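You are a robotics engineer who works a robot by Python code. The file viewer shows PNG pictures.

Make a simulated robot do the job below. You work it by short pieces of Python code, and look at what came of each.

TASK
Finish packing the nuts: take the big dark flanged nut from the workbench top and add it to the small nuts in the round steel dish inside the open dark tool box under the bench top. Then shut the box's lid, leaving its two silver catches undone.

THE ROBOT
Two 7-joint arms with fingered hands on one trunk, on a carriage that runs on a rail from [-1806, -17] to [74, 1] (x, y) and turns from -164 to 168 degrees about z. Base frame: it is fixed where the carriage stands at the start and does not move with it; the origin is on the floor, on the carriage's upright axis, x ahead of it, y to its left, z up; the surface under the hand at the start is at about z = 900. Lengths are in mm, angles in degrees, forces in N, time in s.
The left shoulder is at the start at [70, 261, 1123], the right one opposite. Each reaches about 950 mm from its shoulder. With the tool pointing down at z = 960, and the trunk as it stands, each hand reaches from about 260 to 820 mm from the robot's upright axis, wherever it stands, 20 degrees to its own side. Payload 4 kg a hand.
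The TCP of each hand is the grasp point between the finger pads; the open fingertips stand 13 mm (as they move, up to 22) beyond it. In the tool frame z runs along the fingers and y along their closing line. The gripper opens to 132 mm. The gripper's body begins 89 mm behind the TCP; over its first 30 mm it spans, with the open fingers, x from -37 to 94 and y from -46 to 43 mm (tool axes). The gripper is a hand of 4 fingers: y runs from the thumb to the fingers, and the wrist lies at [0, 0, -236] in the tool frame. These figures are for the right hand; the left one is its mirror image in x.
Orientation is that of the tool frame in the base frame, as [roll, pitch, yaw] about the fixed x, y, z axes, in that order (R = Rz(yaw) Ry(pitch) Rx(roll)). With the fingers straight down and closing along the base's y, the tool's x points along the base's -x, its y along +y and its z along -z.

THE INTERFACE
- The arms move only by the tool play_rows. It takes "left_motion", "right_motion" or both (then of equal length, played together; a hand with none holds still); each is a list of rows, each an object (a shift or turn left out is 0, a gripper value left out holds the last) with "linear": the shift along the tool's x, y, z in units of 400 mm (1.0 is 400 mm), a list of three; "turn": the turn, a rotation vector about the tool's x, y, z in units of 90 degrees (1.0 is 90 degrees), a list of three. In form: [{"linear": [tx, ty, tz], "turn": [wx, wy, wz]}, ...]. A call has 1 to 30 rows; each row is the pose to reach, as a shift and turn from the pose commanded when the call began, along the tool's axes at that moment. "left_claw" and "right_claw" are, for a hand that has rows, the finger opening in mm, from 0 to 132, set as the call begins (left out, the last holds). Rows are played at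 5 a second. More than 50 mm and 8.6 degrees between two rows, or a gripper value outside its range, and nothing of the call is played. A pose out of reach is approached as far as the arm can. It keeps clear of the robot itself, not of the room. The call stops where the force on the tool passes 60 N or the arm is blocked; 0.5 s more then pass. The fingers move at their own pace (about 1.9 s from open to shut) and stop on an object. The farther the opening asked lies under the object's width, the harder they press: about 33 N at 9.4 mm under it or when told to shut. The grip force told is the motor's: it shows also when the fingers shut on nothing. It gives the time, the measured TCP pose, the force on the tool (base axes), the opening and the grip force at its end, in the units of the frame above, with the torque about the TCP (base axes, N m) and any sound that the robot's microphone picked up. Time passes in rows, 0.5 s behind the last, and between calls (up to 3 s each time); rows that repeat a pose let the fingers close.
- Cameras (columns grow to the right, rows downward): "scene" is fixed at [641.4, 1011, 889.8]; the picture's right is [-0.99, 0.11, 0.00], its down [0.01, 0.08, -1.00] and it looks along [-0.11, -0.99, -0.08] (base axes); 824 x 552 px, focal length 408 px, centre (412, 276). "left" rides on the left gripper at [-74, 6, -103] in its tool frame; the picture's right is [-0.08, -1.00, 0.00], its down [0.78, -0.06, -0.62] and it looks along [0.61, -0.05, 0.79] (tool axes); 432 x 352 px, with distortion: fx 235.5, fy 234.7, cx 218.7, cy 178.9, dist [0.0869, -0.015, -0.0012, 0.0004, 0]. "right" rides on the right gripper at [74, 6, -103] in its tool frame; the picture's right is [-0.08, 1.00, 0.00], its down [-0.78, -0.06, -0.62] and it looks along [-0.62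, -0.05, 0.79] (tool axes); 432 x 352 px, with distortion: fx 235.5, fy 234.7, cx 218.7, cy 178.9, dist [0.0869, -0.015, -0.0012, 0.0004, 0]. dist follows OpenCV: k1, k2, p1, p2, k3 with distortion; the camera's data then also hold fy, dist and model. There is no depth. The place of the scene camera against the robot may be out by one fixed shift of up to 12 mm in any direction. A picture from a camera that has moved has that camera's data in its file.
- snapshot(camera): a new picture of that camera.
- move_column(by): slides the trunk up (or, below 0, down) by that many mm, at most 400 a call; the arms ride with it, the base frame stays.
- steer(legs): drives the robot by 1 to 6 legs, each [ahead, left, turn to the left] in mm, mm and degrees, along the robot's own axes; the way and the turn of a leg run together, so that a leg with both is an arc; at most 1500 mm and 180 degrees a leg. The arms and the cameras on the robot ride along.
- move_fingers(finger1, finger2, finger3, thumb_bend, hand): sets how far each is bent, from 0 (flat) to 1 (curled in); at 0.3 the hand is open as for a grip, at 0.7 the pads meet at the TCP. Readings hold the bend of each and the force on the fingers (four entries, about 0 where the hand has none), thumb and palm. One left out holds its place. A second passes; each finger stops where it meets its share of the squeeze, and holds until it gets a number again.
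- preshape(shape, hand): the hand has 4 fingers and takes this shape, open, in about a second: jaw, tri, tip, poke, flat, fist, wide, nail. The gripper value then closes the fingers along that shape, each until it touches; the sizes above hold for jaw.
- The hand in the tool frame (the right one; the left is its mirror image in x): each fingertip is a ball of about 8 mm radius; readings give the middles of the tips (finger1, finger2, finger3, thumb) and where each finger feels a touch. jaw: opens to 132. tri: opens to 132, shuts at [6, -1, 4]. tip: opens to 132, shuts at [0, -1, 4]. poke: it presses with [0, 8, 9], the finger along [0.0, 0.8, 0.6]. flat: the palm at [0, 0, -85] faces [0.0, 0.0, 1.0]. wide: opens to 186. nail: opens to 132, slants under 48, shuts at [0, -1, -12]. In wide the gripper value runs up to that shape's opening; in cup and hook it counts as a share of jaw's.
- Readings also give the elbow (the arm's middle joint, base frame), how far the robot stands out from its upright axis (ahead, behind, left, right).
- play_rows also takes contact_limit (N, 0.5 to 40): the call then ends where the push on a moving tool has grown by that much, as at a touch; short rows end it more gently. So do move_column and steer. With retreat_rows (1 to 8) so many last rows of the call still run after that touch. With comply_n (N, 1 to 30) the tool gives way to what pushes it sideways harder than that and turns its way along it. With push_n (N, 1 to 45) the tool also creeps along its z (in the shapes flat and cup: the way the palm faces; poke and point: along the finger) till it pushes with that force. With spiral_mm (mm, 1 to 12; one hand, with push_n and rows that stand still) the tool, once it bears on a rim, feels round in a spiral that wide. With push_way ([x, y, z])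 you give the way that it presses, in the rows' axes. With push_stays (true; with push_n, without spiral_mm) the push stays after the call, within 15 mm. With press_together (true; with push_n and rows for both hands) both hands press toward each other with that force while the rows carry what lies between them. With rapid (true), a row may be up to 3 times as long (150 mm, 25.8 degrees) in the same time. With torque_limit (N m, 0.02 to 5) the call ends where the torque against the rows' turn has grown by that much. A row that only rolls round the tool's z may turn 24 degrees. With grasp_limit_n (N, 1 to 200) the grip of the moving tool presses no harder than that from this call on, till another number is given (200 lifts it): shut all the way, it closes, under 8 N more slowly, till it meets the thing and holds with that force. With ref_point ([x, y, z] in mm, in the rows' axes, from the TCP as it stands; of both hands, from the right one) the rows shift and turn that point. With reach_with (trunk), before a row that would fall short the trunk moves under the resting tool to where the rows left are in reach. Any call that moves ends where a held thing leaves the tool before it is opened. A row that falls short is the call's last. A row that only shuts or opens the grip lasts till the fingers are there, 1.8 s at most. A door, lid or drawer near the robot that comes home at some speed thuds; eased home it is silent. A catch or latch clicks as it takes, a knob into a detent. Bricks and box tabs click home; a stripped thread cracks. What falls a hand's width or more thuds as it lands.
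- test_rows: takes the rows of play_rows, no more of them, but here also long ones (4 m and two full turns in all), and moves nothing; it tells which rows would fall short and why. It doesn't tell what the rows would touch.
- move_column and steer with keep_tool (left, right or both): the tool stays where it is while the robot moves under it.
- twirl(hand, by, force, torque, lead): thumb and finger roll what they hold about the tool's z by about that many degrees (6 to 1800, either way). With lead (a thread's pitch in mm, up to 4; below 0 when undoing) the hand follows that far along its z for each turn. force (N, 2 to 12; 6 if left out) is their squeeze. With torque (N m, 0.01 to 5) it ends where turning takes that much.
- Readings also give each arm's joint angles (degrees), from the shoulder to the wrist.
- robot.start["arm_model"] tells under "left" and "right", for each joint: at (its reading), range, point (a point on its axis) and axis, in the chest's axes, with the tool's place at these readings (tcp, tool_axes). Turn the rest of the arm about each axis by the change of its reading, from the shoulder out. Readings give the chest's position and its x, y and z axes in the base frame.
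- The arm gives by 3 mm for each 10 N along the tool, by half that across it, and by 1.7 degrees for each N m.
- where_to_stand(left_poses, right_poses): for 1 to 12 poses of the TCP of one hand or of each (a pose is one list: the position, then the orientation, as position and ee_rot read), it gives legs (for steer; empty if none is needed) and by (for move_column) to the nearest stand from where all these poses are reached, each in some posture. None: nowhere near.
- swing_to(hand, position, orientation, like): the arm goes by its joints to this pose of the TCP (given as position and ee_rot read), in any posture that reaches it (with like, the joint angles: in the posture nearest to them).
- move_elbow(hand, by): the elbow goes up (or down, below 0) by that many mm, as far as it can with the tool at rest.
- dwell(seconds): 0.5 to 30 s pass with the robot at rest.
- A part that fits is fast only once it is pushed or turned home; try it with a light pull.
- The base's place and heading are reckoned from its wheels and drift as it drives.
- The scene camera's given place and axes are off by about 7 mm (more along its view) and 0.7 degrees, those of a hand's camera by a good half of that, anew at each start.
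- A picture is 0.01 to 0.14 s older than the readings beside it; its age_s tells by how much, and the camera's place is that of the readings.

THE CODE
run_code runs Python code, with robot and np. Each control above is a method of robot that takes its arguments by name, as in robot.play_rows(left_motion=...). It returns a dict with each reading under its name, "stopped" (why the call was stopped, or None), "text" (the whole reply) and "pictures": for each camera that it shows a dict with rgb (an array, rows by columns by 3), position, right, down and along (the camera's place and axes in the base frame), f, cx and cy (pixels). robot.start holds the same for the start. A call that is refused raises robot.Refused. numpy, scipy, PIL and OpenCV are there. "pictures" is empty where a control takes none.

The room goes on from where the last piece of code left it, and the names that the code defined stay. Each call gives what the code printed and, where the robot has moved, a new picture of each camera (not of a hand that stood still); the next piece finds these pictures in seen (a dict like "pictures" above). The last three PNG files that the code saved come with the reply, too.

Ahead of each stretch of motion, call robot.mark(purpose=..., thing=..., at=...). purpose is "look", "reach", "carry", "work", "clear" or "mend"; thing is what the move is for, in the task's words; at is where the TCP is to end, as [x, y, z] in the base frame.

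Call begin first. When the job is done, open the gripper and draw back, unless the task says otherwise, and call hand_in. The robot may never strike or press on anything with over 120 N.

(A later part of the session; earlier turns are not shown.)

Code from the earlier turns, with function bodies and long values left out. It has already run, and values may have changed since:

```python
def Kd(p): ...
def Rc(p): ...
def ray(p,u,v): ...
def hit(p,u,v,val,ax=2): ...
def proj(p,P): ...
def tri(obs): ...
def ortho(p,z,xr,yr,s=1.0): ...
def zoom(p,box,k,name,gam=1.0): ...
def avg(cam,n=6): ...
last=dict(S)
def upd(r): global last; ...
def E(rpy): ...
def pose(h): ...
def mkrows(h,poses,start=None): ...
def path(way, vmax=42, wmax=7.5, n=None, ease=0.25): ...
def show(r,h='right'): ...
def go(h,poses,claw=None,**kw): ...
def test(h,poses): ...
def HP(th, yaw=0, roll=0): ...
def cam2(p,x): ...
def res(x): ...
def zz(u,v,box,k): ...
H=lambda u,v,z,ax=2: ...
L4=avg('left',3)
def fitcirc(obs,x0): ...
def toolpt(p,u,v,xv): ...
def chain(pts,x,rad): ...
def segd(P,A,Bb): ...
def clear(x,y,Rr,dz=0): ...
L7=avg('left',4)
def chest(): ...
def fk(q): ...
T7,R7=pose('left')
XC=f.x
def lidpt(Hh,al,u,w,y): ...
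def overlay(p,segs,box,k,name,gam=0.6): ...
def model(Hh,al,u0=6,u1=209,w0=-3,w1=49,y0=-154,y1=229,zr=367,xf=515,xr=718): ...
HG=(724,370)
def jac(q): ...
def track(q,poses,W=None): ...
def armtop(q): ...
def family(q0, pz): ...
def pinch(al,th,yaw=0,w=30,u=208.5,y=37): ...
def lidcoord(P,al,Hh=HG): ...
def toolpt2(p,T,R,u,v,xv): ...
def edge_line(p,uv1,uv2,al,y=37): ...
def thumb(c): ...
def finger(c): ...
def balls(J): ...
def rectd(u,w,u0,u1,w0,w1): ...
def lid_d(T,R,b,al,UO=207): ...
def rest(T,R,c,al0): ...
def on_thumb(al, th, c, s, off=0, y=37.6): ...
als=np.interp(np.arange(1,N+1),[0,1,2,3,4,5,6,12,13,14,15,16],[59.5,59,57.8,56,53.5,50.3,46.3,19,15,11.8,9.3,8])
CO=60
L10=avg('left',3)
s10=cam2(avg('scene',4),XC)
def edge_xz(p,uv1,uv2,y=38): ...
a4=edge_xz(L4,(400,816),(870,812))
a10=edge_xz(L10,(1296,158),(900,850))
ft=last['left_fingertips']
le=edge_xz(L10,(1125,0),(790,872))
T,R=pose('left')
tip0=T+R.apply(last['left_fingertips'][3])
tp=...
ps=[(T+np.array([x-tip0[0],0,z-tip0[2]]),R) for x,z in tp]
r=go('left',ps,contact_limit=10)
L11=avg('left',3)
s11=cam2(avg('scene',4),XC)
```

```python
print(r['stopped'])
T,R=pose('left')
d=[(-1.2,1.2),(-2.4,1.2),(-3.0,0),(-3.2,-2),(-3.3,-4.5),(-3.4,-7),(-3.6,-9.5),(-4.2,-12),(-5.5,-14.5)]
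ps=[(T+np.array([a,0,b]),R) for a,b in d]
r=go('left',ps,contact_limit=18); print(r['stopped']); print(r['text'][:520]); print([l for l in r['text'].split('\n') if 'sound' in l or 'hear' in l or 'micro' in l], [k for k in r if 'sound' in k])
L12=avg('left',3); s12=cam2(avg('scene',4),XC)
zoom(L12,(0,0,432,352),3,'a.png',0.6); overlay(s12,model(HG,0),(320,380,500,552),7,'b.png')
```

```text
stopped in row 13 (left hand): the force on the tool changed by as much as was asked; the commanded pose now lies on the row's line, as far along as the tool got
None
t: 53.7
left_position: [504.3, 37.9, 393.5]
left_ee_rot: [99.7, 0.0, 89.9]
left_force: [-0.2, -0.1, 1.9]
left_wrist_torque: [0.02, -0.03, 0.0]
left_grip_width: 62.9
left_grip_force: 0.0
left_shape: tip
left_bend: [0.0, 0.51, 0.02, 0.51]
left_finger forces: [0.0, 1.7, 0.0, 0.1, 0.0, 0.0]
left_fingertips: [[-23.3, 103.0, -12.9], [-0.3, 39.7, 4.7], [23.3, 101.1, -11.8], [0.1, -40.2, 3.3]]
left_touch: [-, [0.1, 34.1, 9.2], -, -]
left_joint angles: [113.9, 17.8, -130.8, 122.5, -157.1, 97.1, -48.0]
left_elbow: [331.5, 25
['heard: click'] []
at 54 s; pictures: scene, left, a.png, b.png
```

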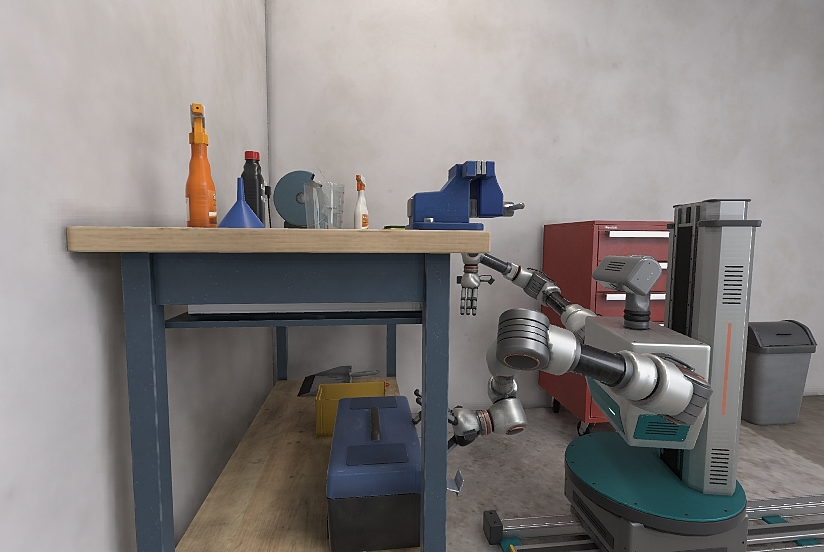

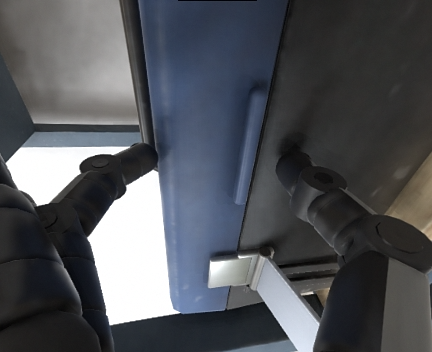

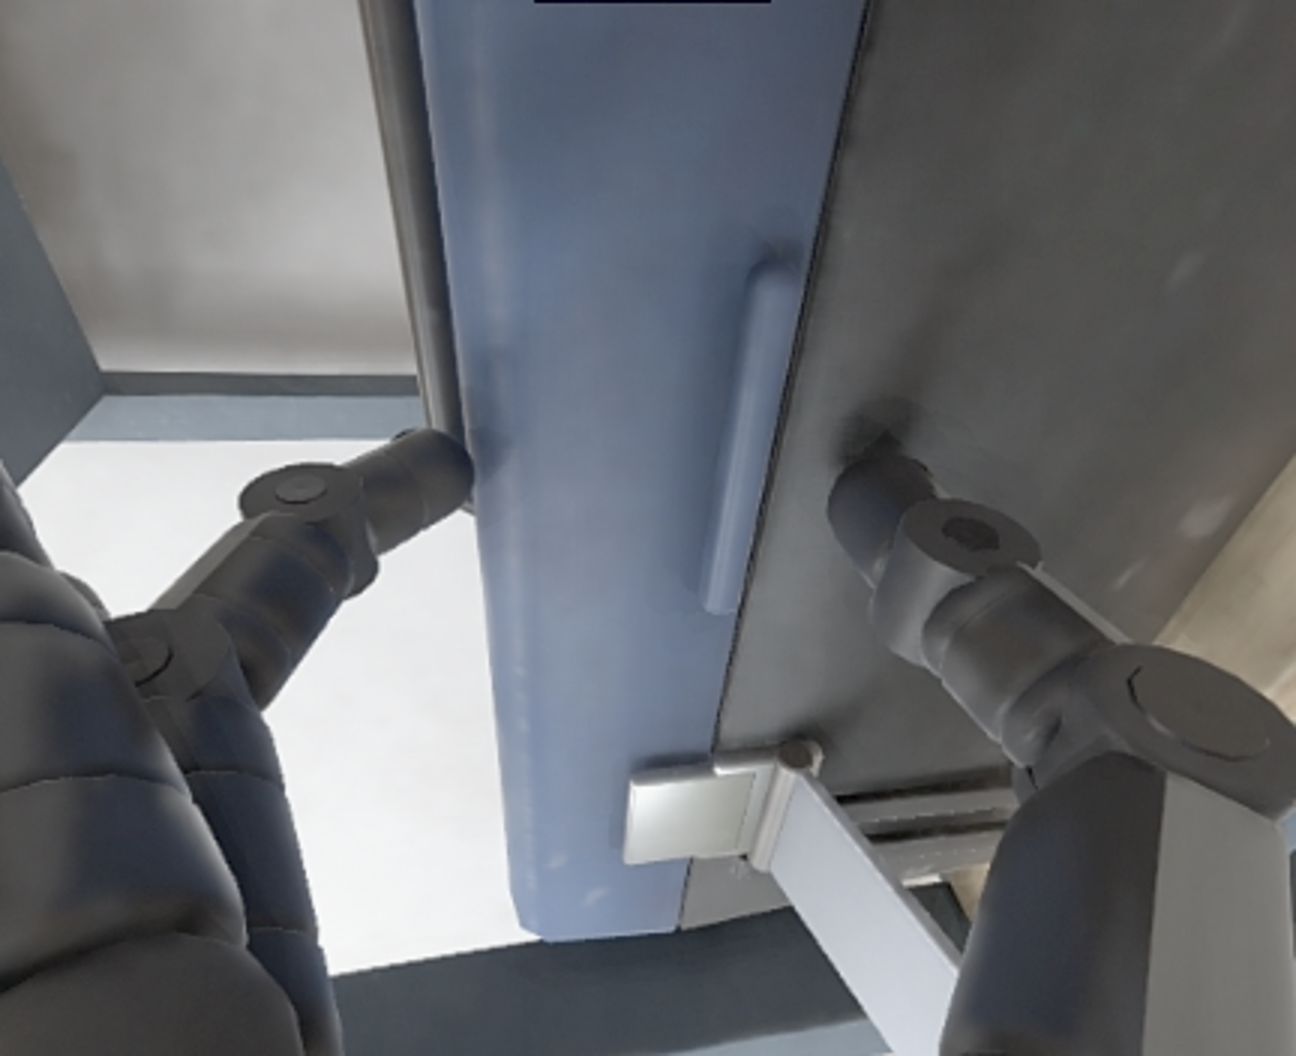

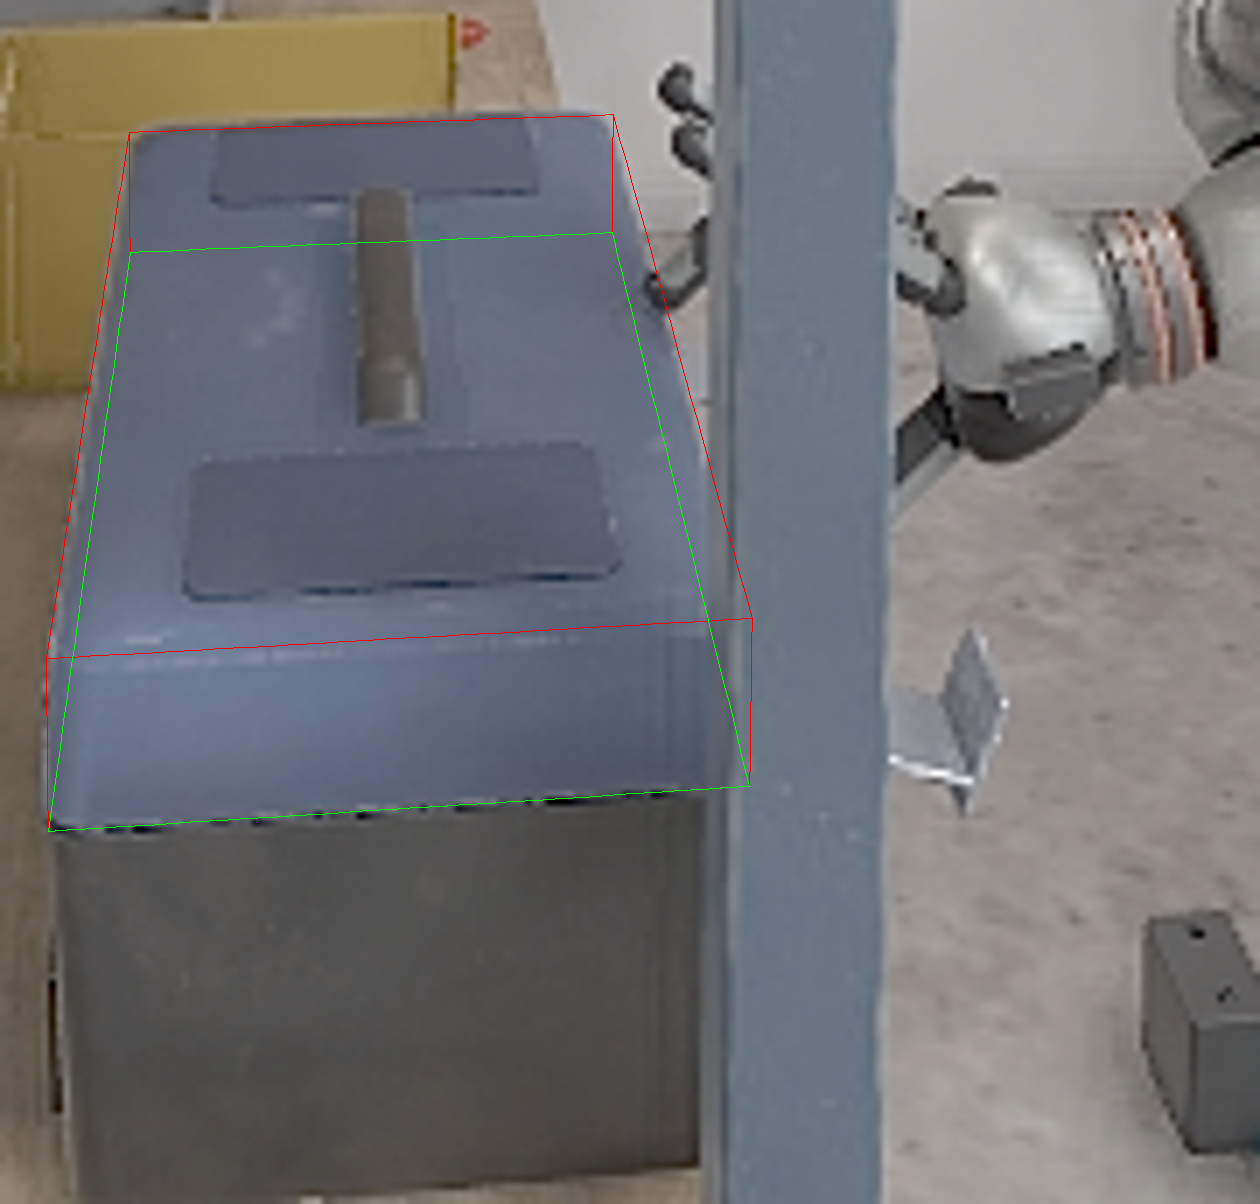

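```python
T,R=pose('left')
way=[(T,R),(T+[-30,0,8],R),(np.array([395,45,455.]),HP(62,0,90))]
ps=path(way,vmax=30,ease=0.3); print(len(ps),test('left',ps))
print(track(last['left_joint angles'],ps)[-1])
robot.mark(purpose='clear',thing="tool box's lid",at=way[-1][0].tolist())
r=go('left',ps,claw=132); show(r,'left'); print([l for l in r['text'].split('\n') if 'hear' in l])
L13=avg('left',3); s13=cam2(avg('scene',4),XC)
zoom(L13,(0,0,432,352),3,'a.png',0.6); overlay(s13,model(HG,0),(300,360,500,552),6,'b.png')
```

```text
7 every row is in reach
left fingertips at the last pose, as now bent (base frame): [[435.0, 22.0, 552.0], [420.0, 45.0, 488.0], [434.0, 68.0, 549.0], [380.0, 45.0, 419.0]]
[ 125.8   24.7 -114.5  134.6 -126.1   93.9  -56.5]
stopped: None t 55.5
  left_position [395.3, 45.1, 454.0]
  left_ee_rot [118.2, 0.1, 90.2]
  left_force [-0.2, 0.2, -0.2]
  left_wrist_torque [0.0, 0.0, 0.01]
  left_grip_width 131.8
  left_grip_force 0.2
  left_shape tip
  left_bend [0.0, 0.3, 0.02, 0.29]
  left_finger forces [0.0, 0.0, 0.0, 0.0, 0.0, 0.0]
  left_fingertips [[-23.3, 103.0, -12.9], [0.2, 73.9, 5.1], [23.3, 101.1, -11.8], [-1.3, -75.5, 4.7]]
  left_joint angles [125.8, 24.6, -114.6, 134.4, -125.9, 93.9, -56.3]
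  left_elbow [294.2, 301.1, 753.9]
  trunk travel left (down, up) [-37.0, 903.0]
  robot x, y, heading [-147.8, -1.8, -12.9]
  chest position [-148.6, -0.9, 559.4]
[]
at 56 s; pictures: scene, left, a.png, b.png
```

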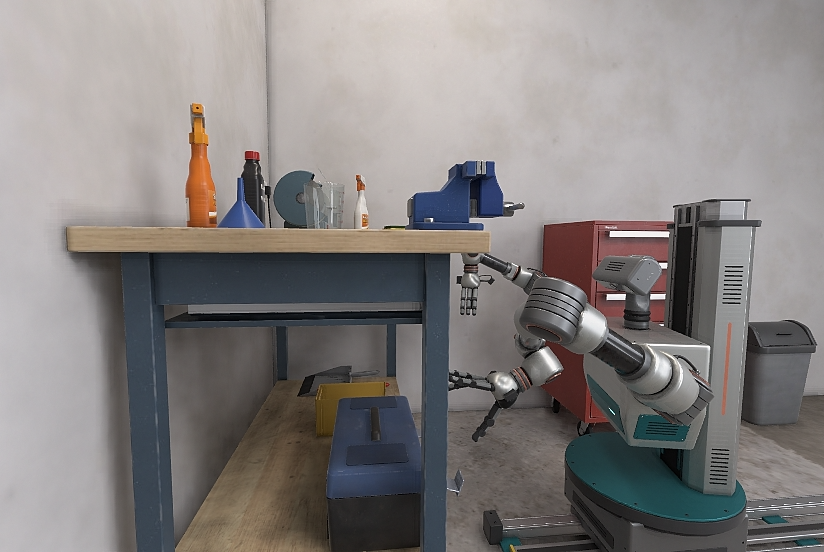

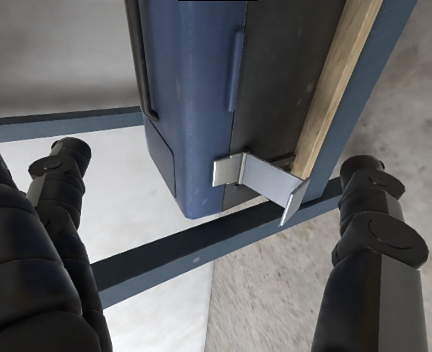

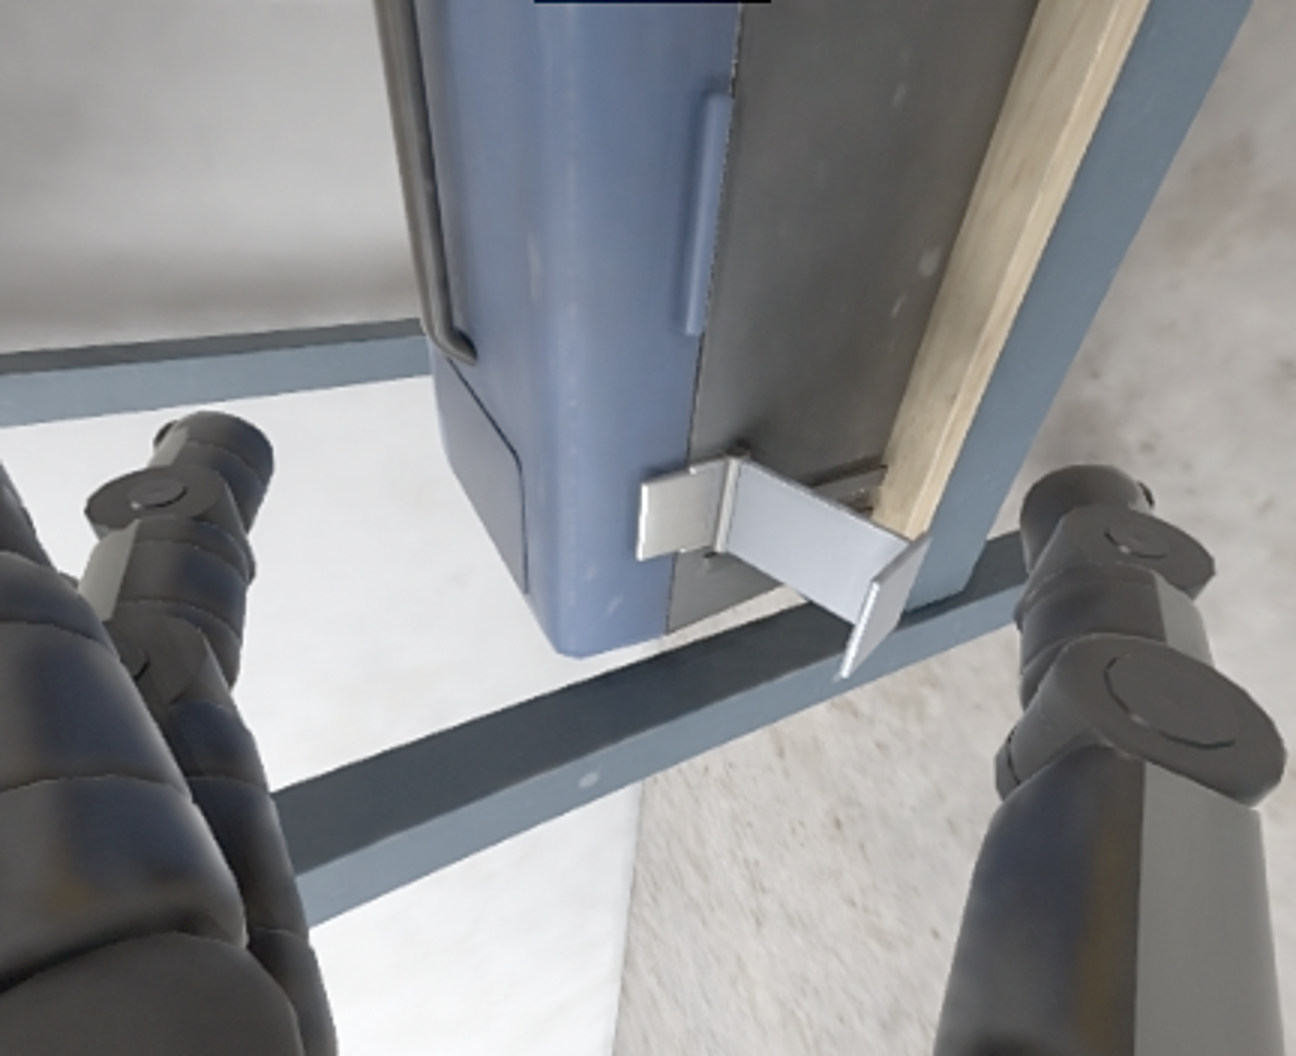

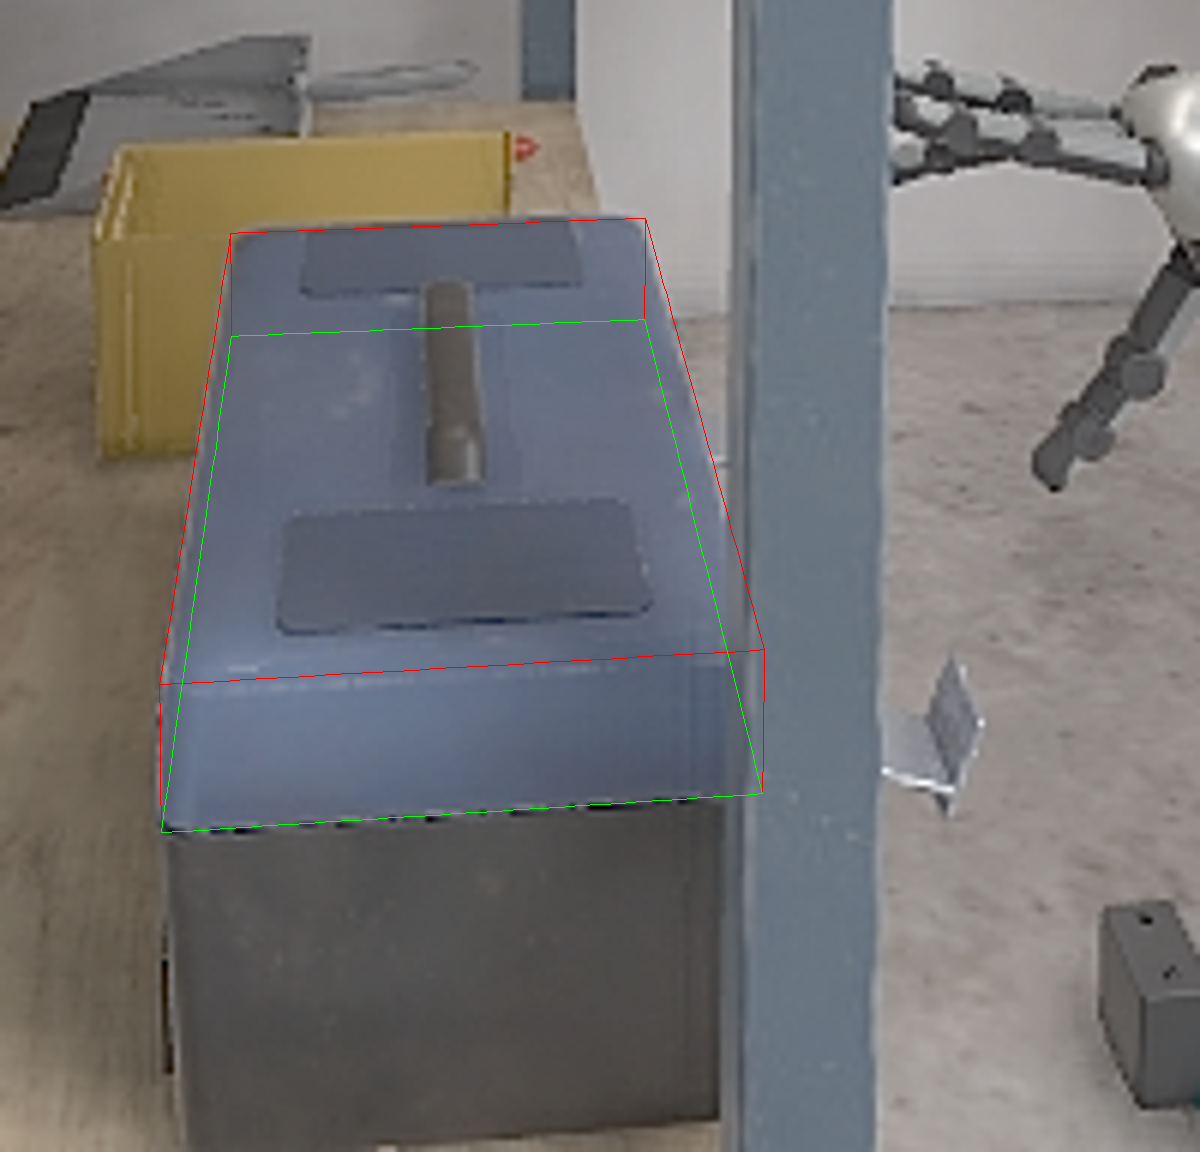

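Request:
hand_in()

```text
Handed in.
```

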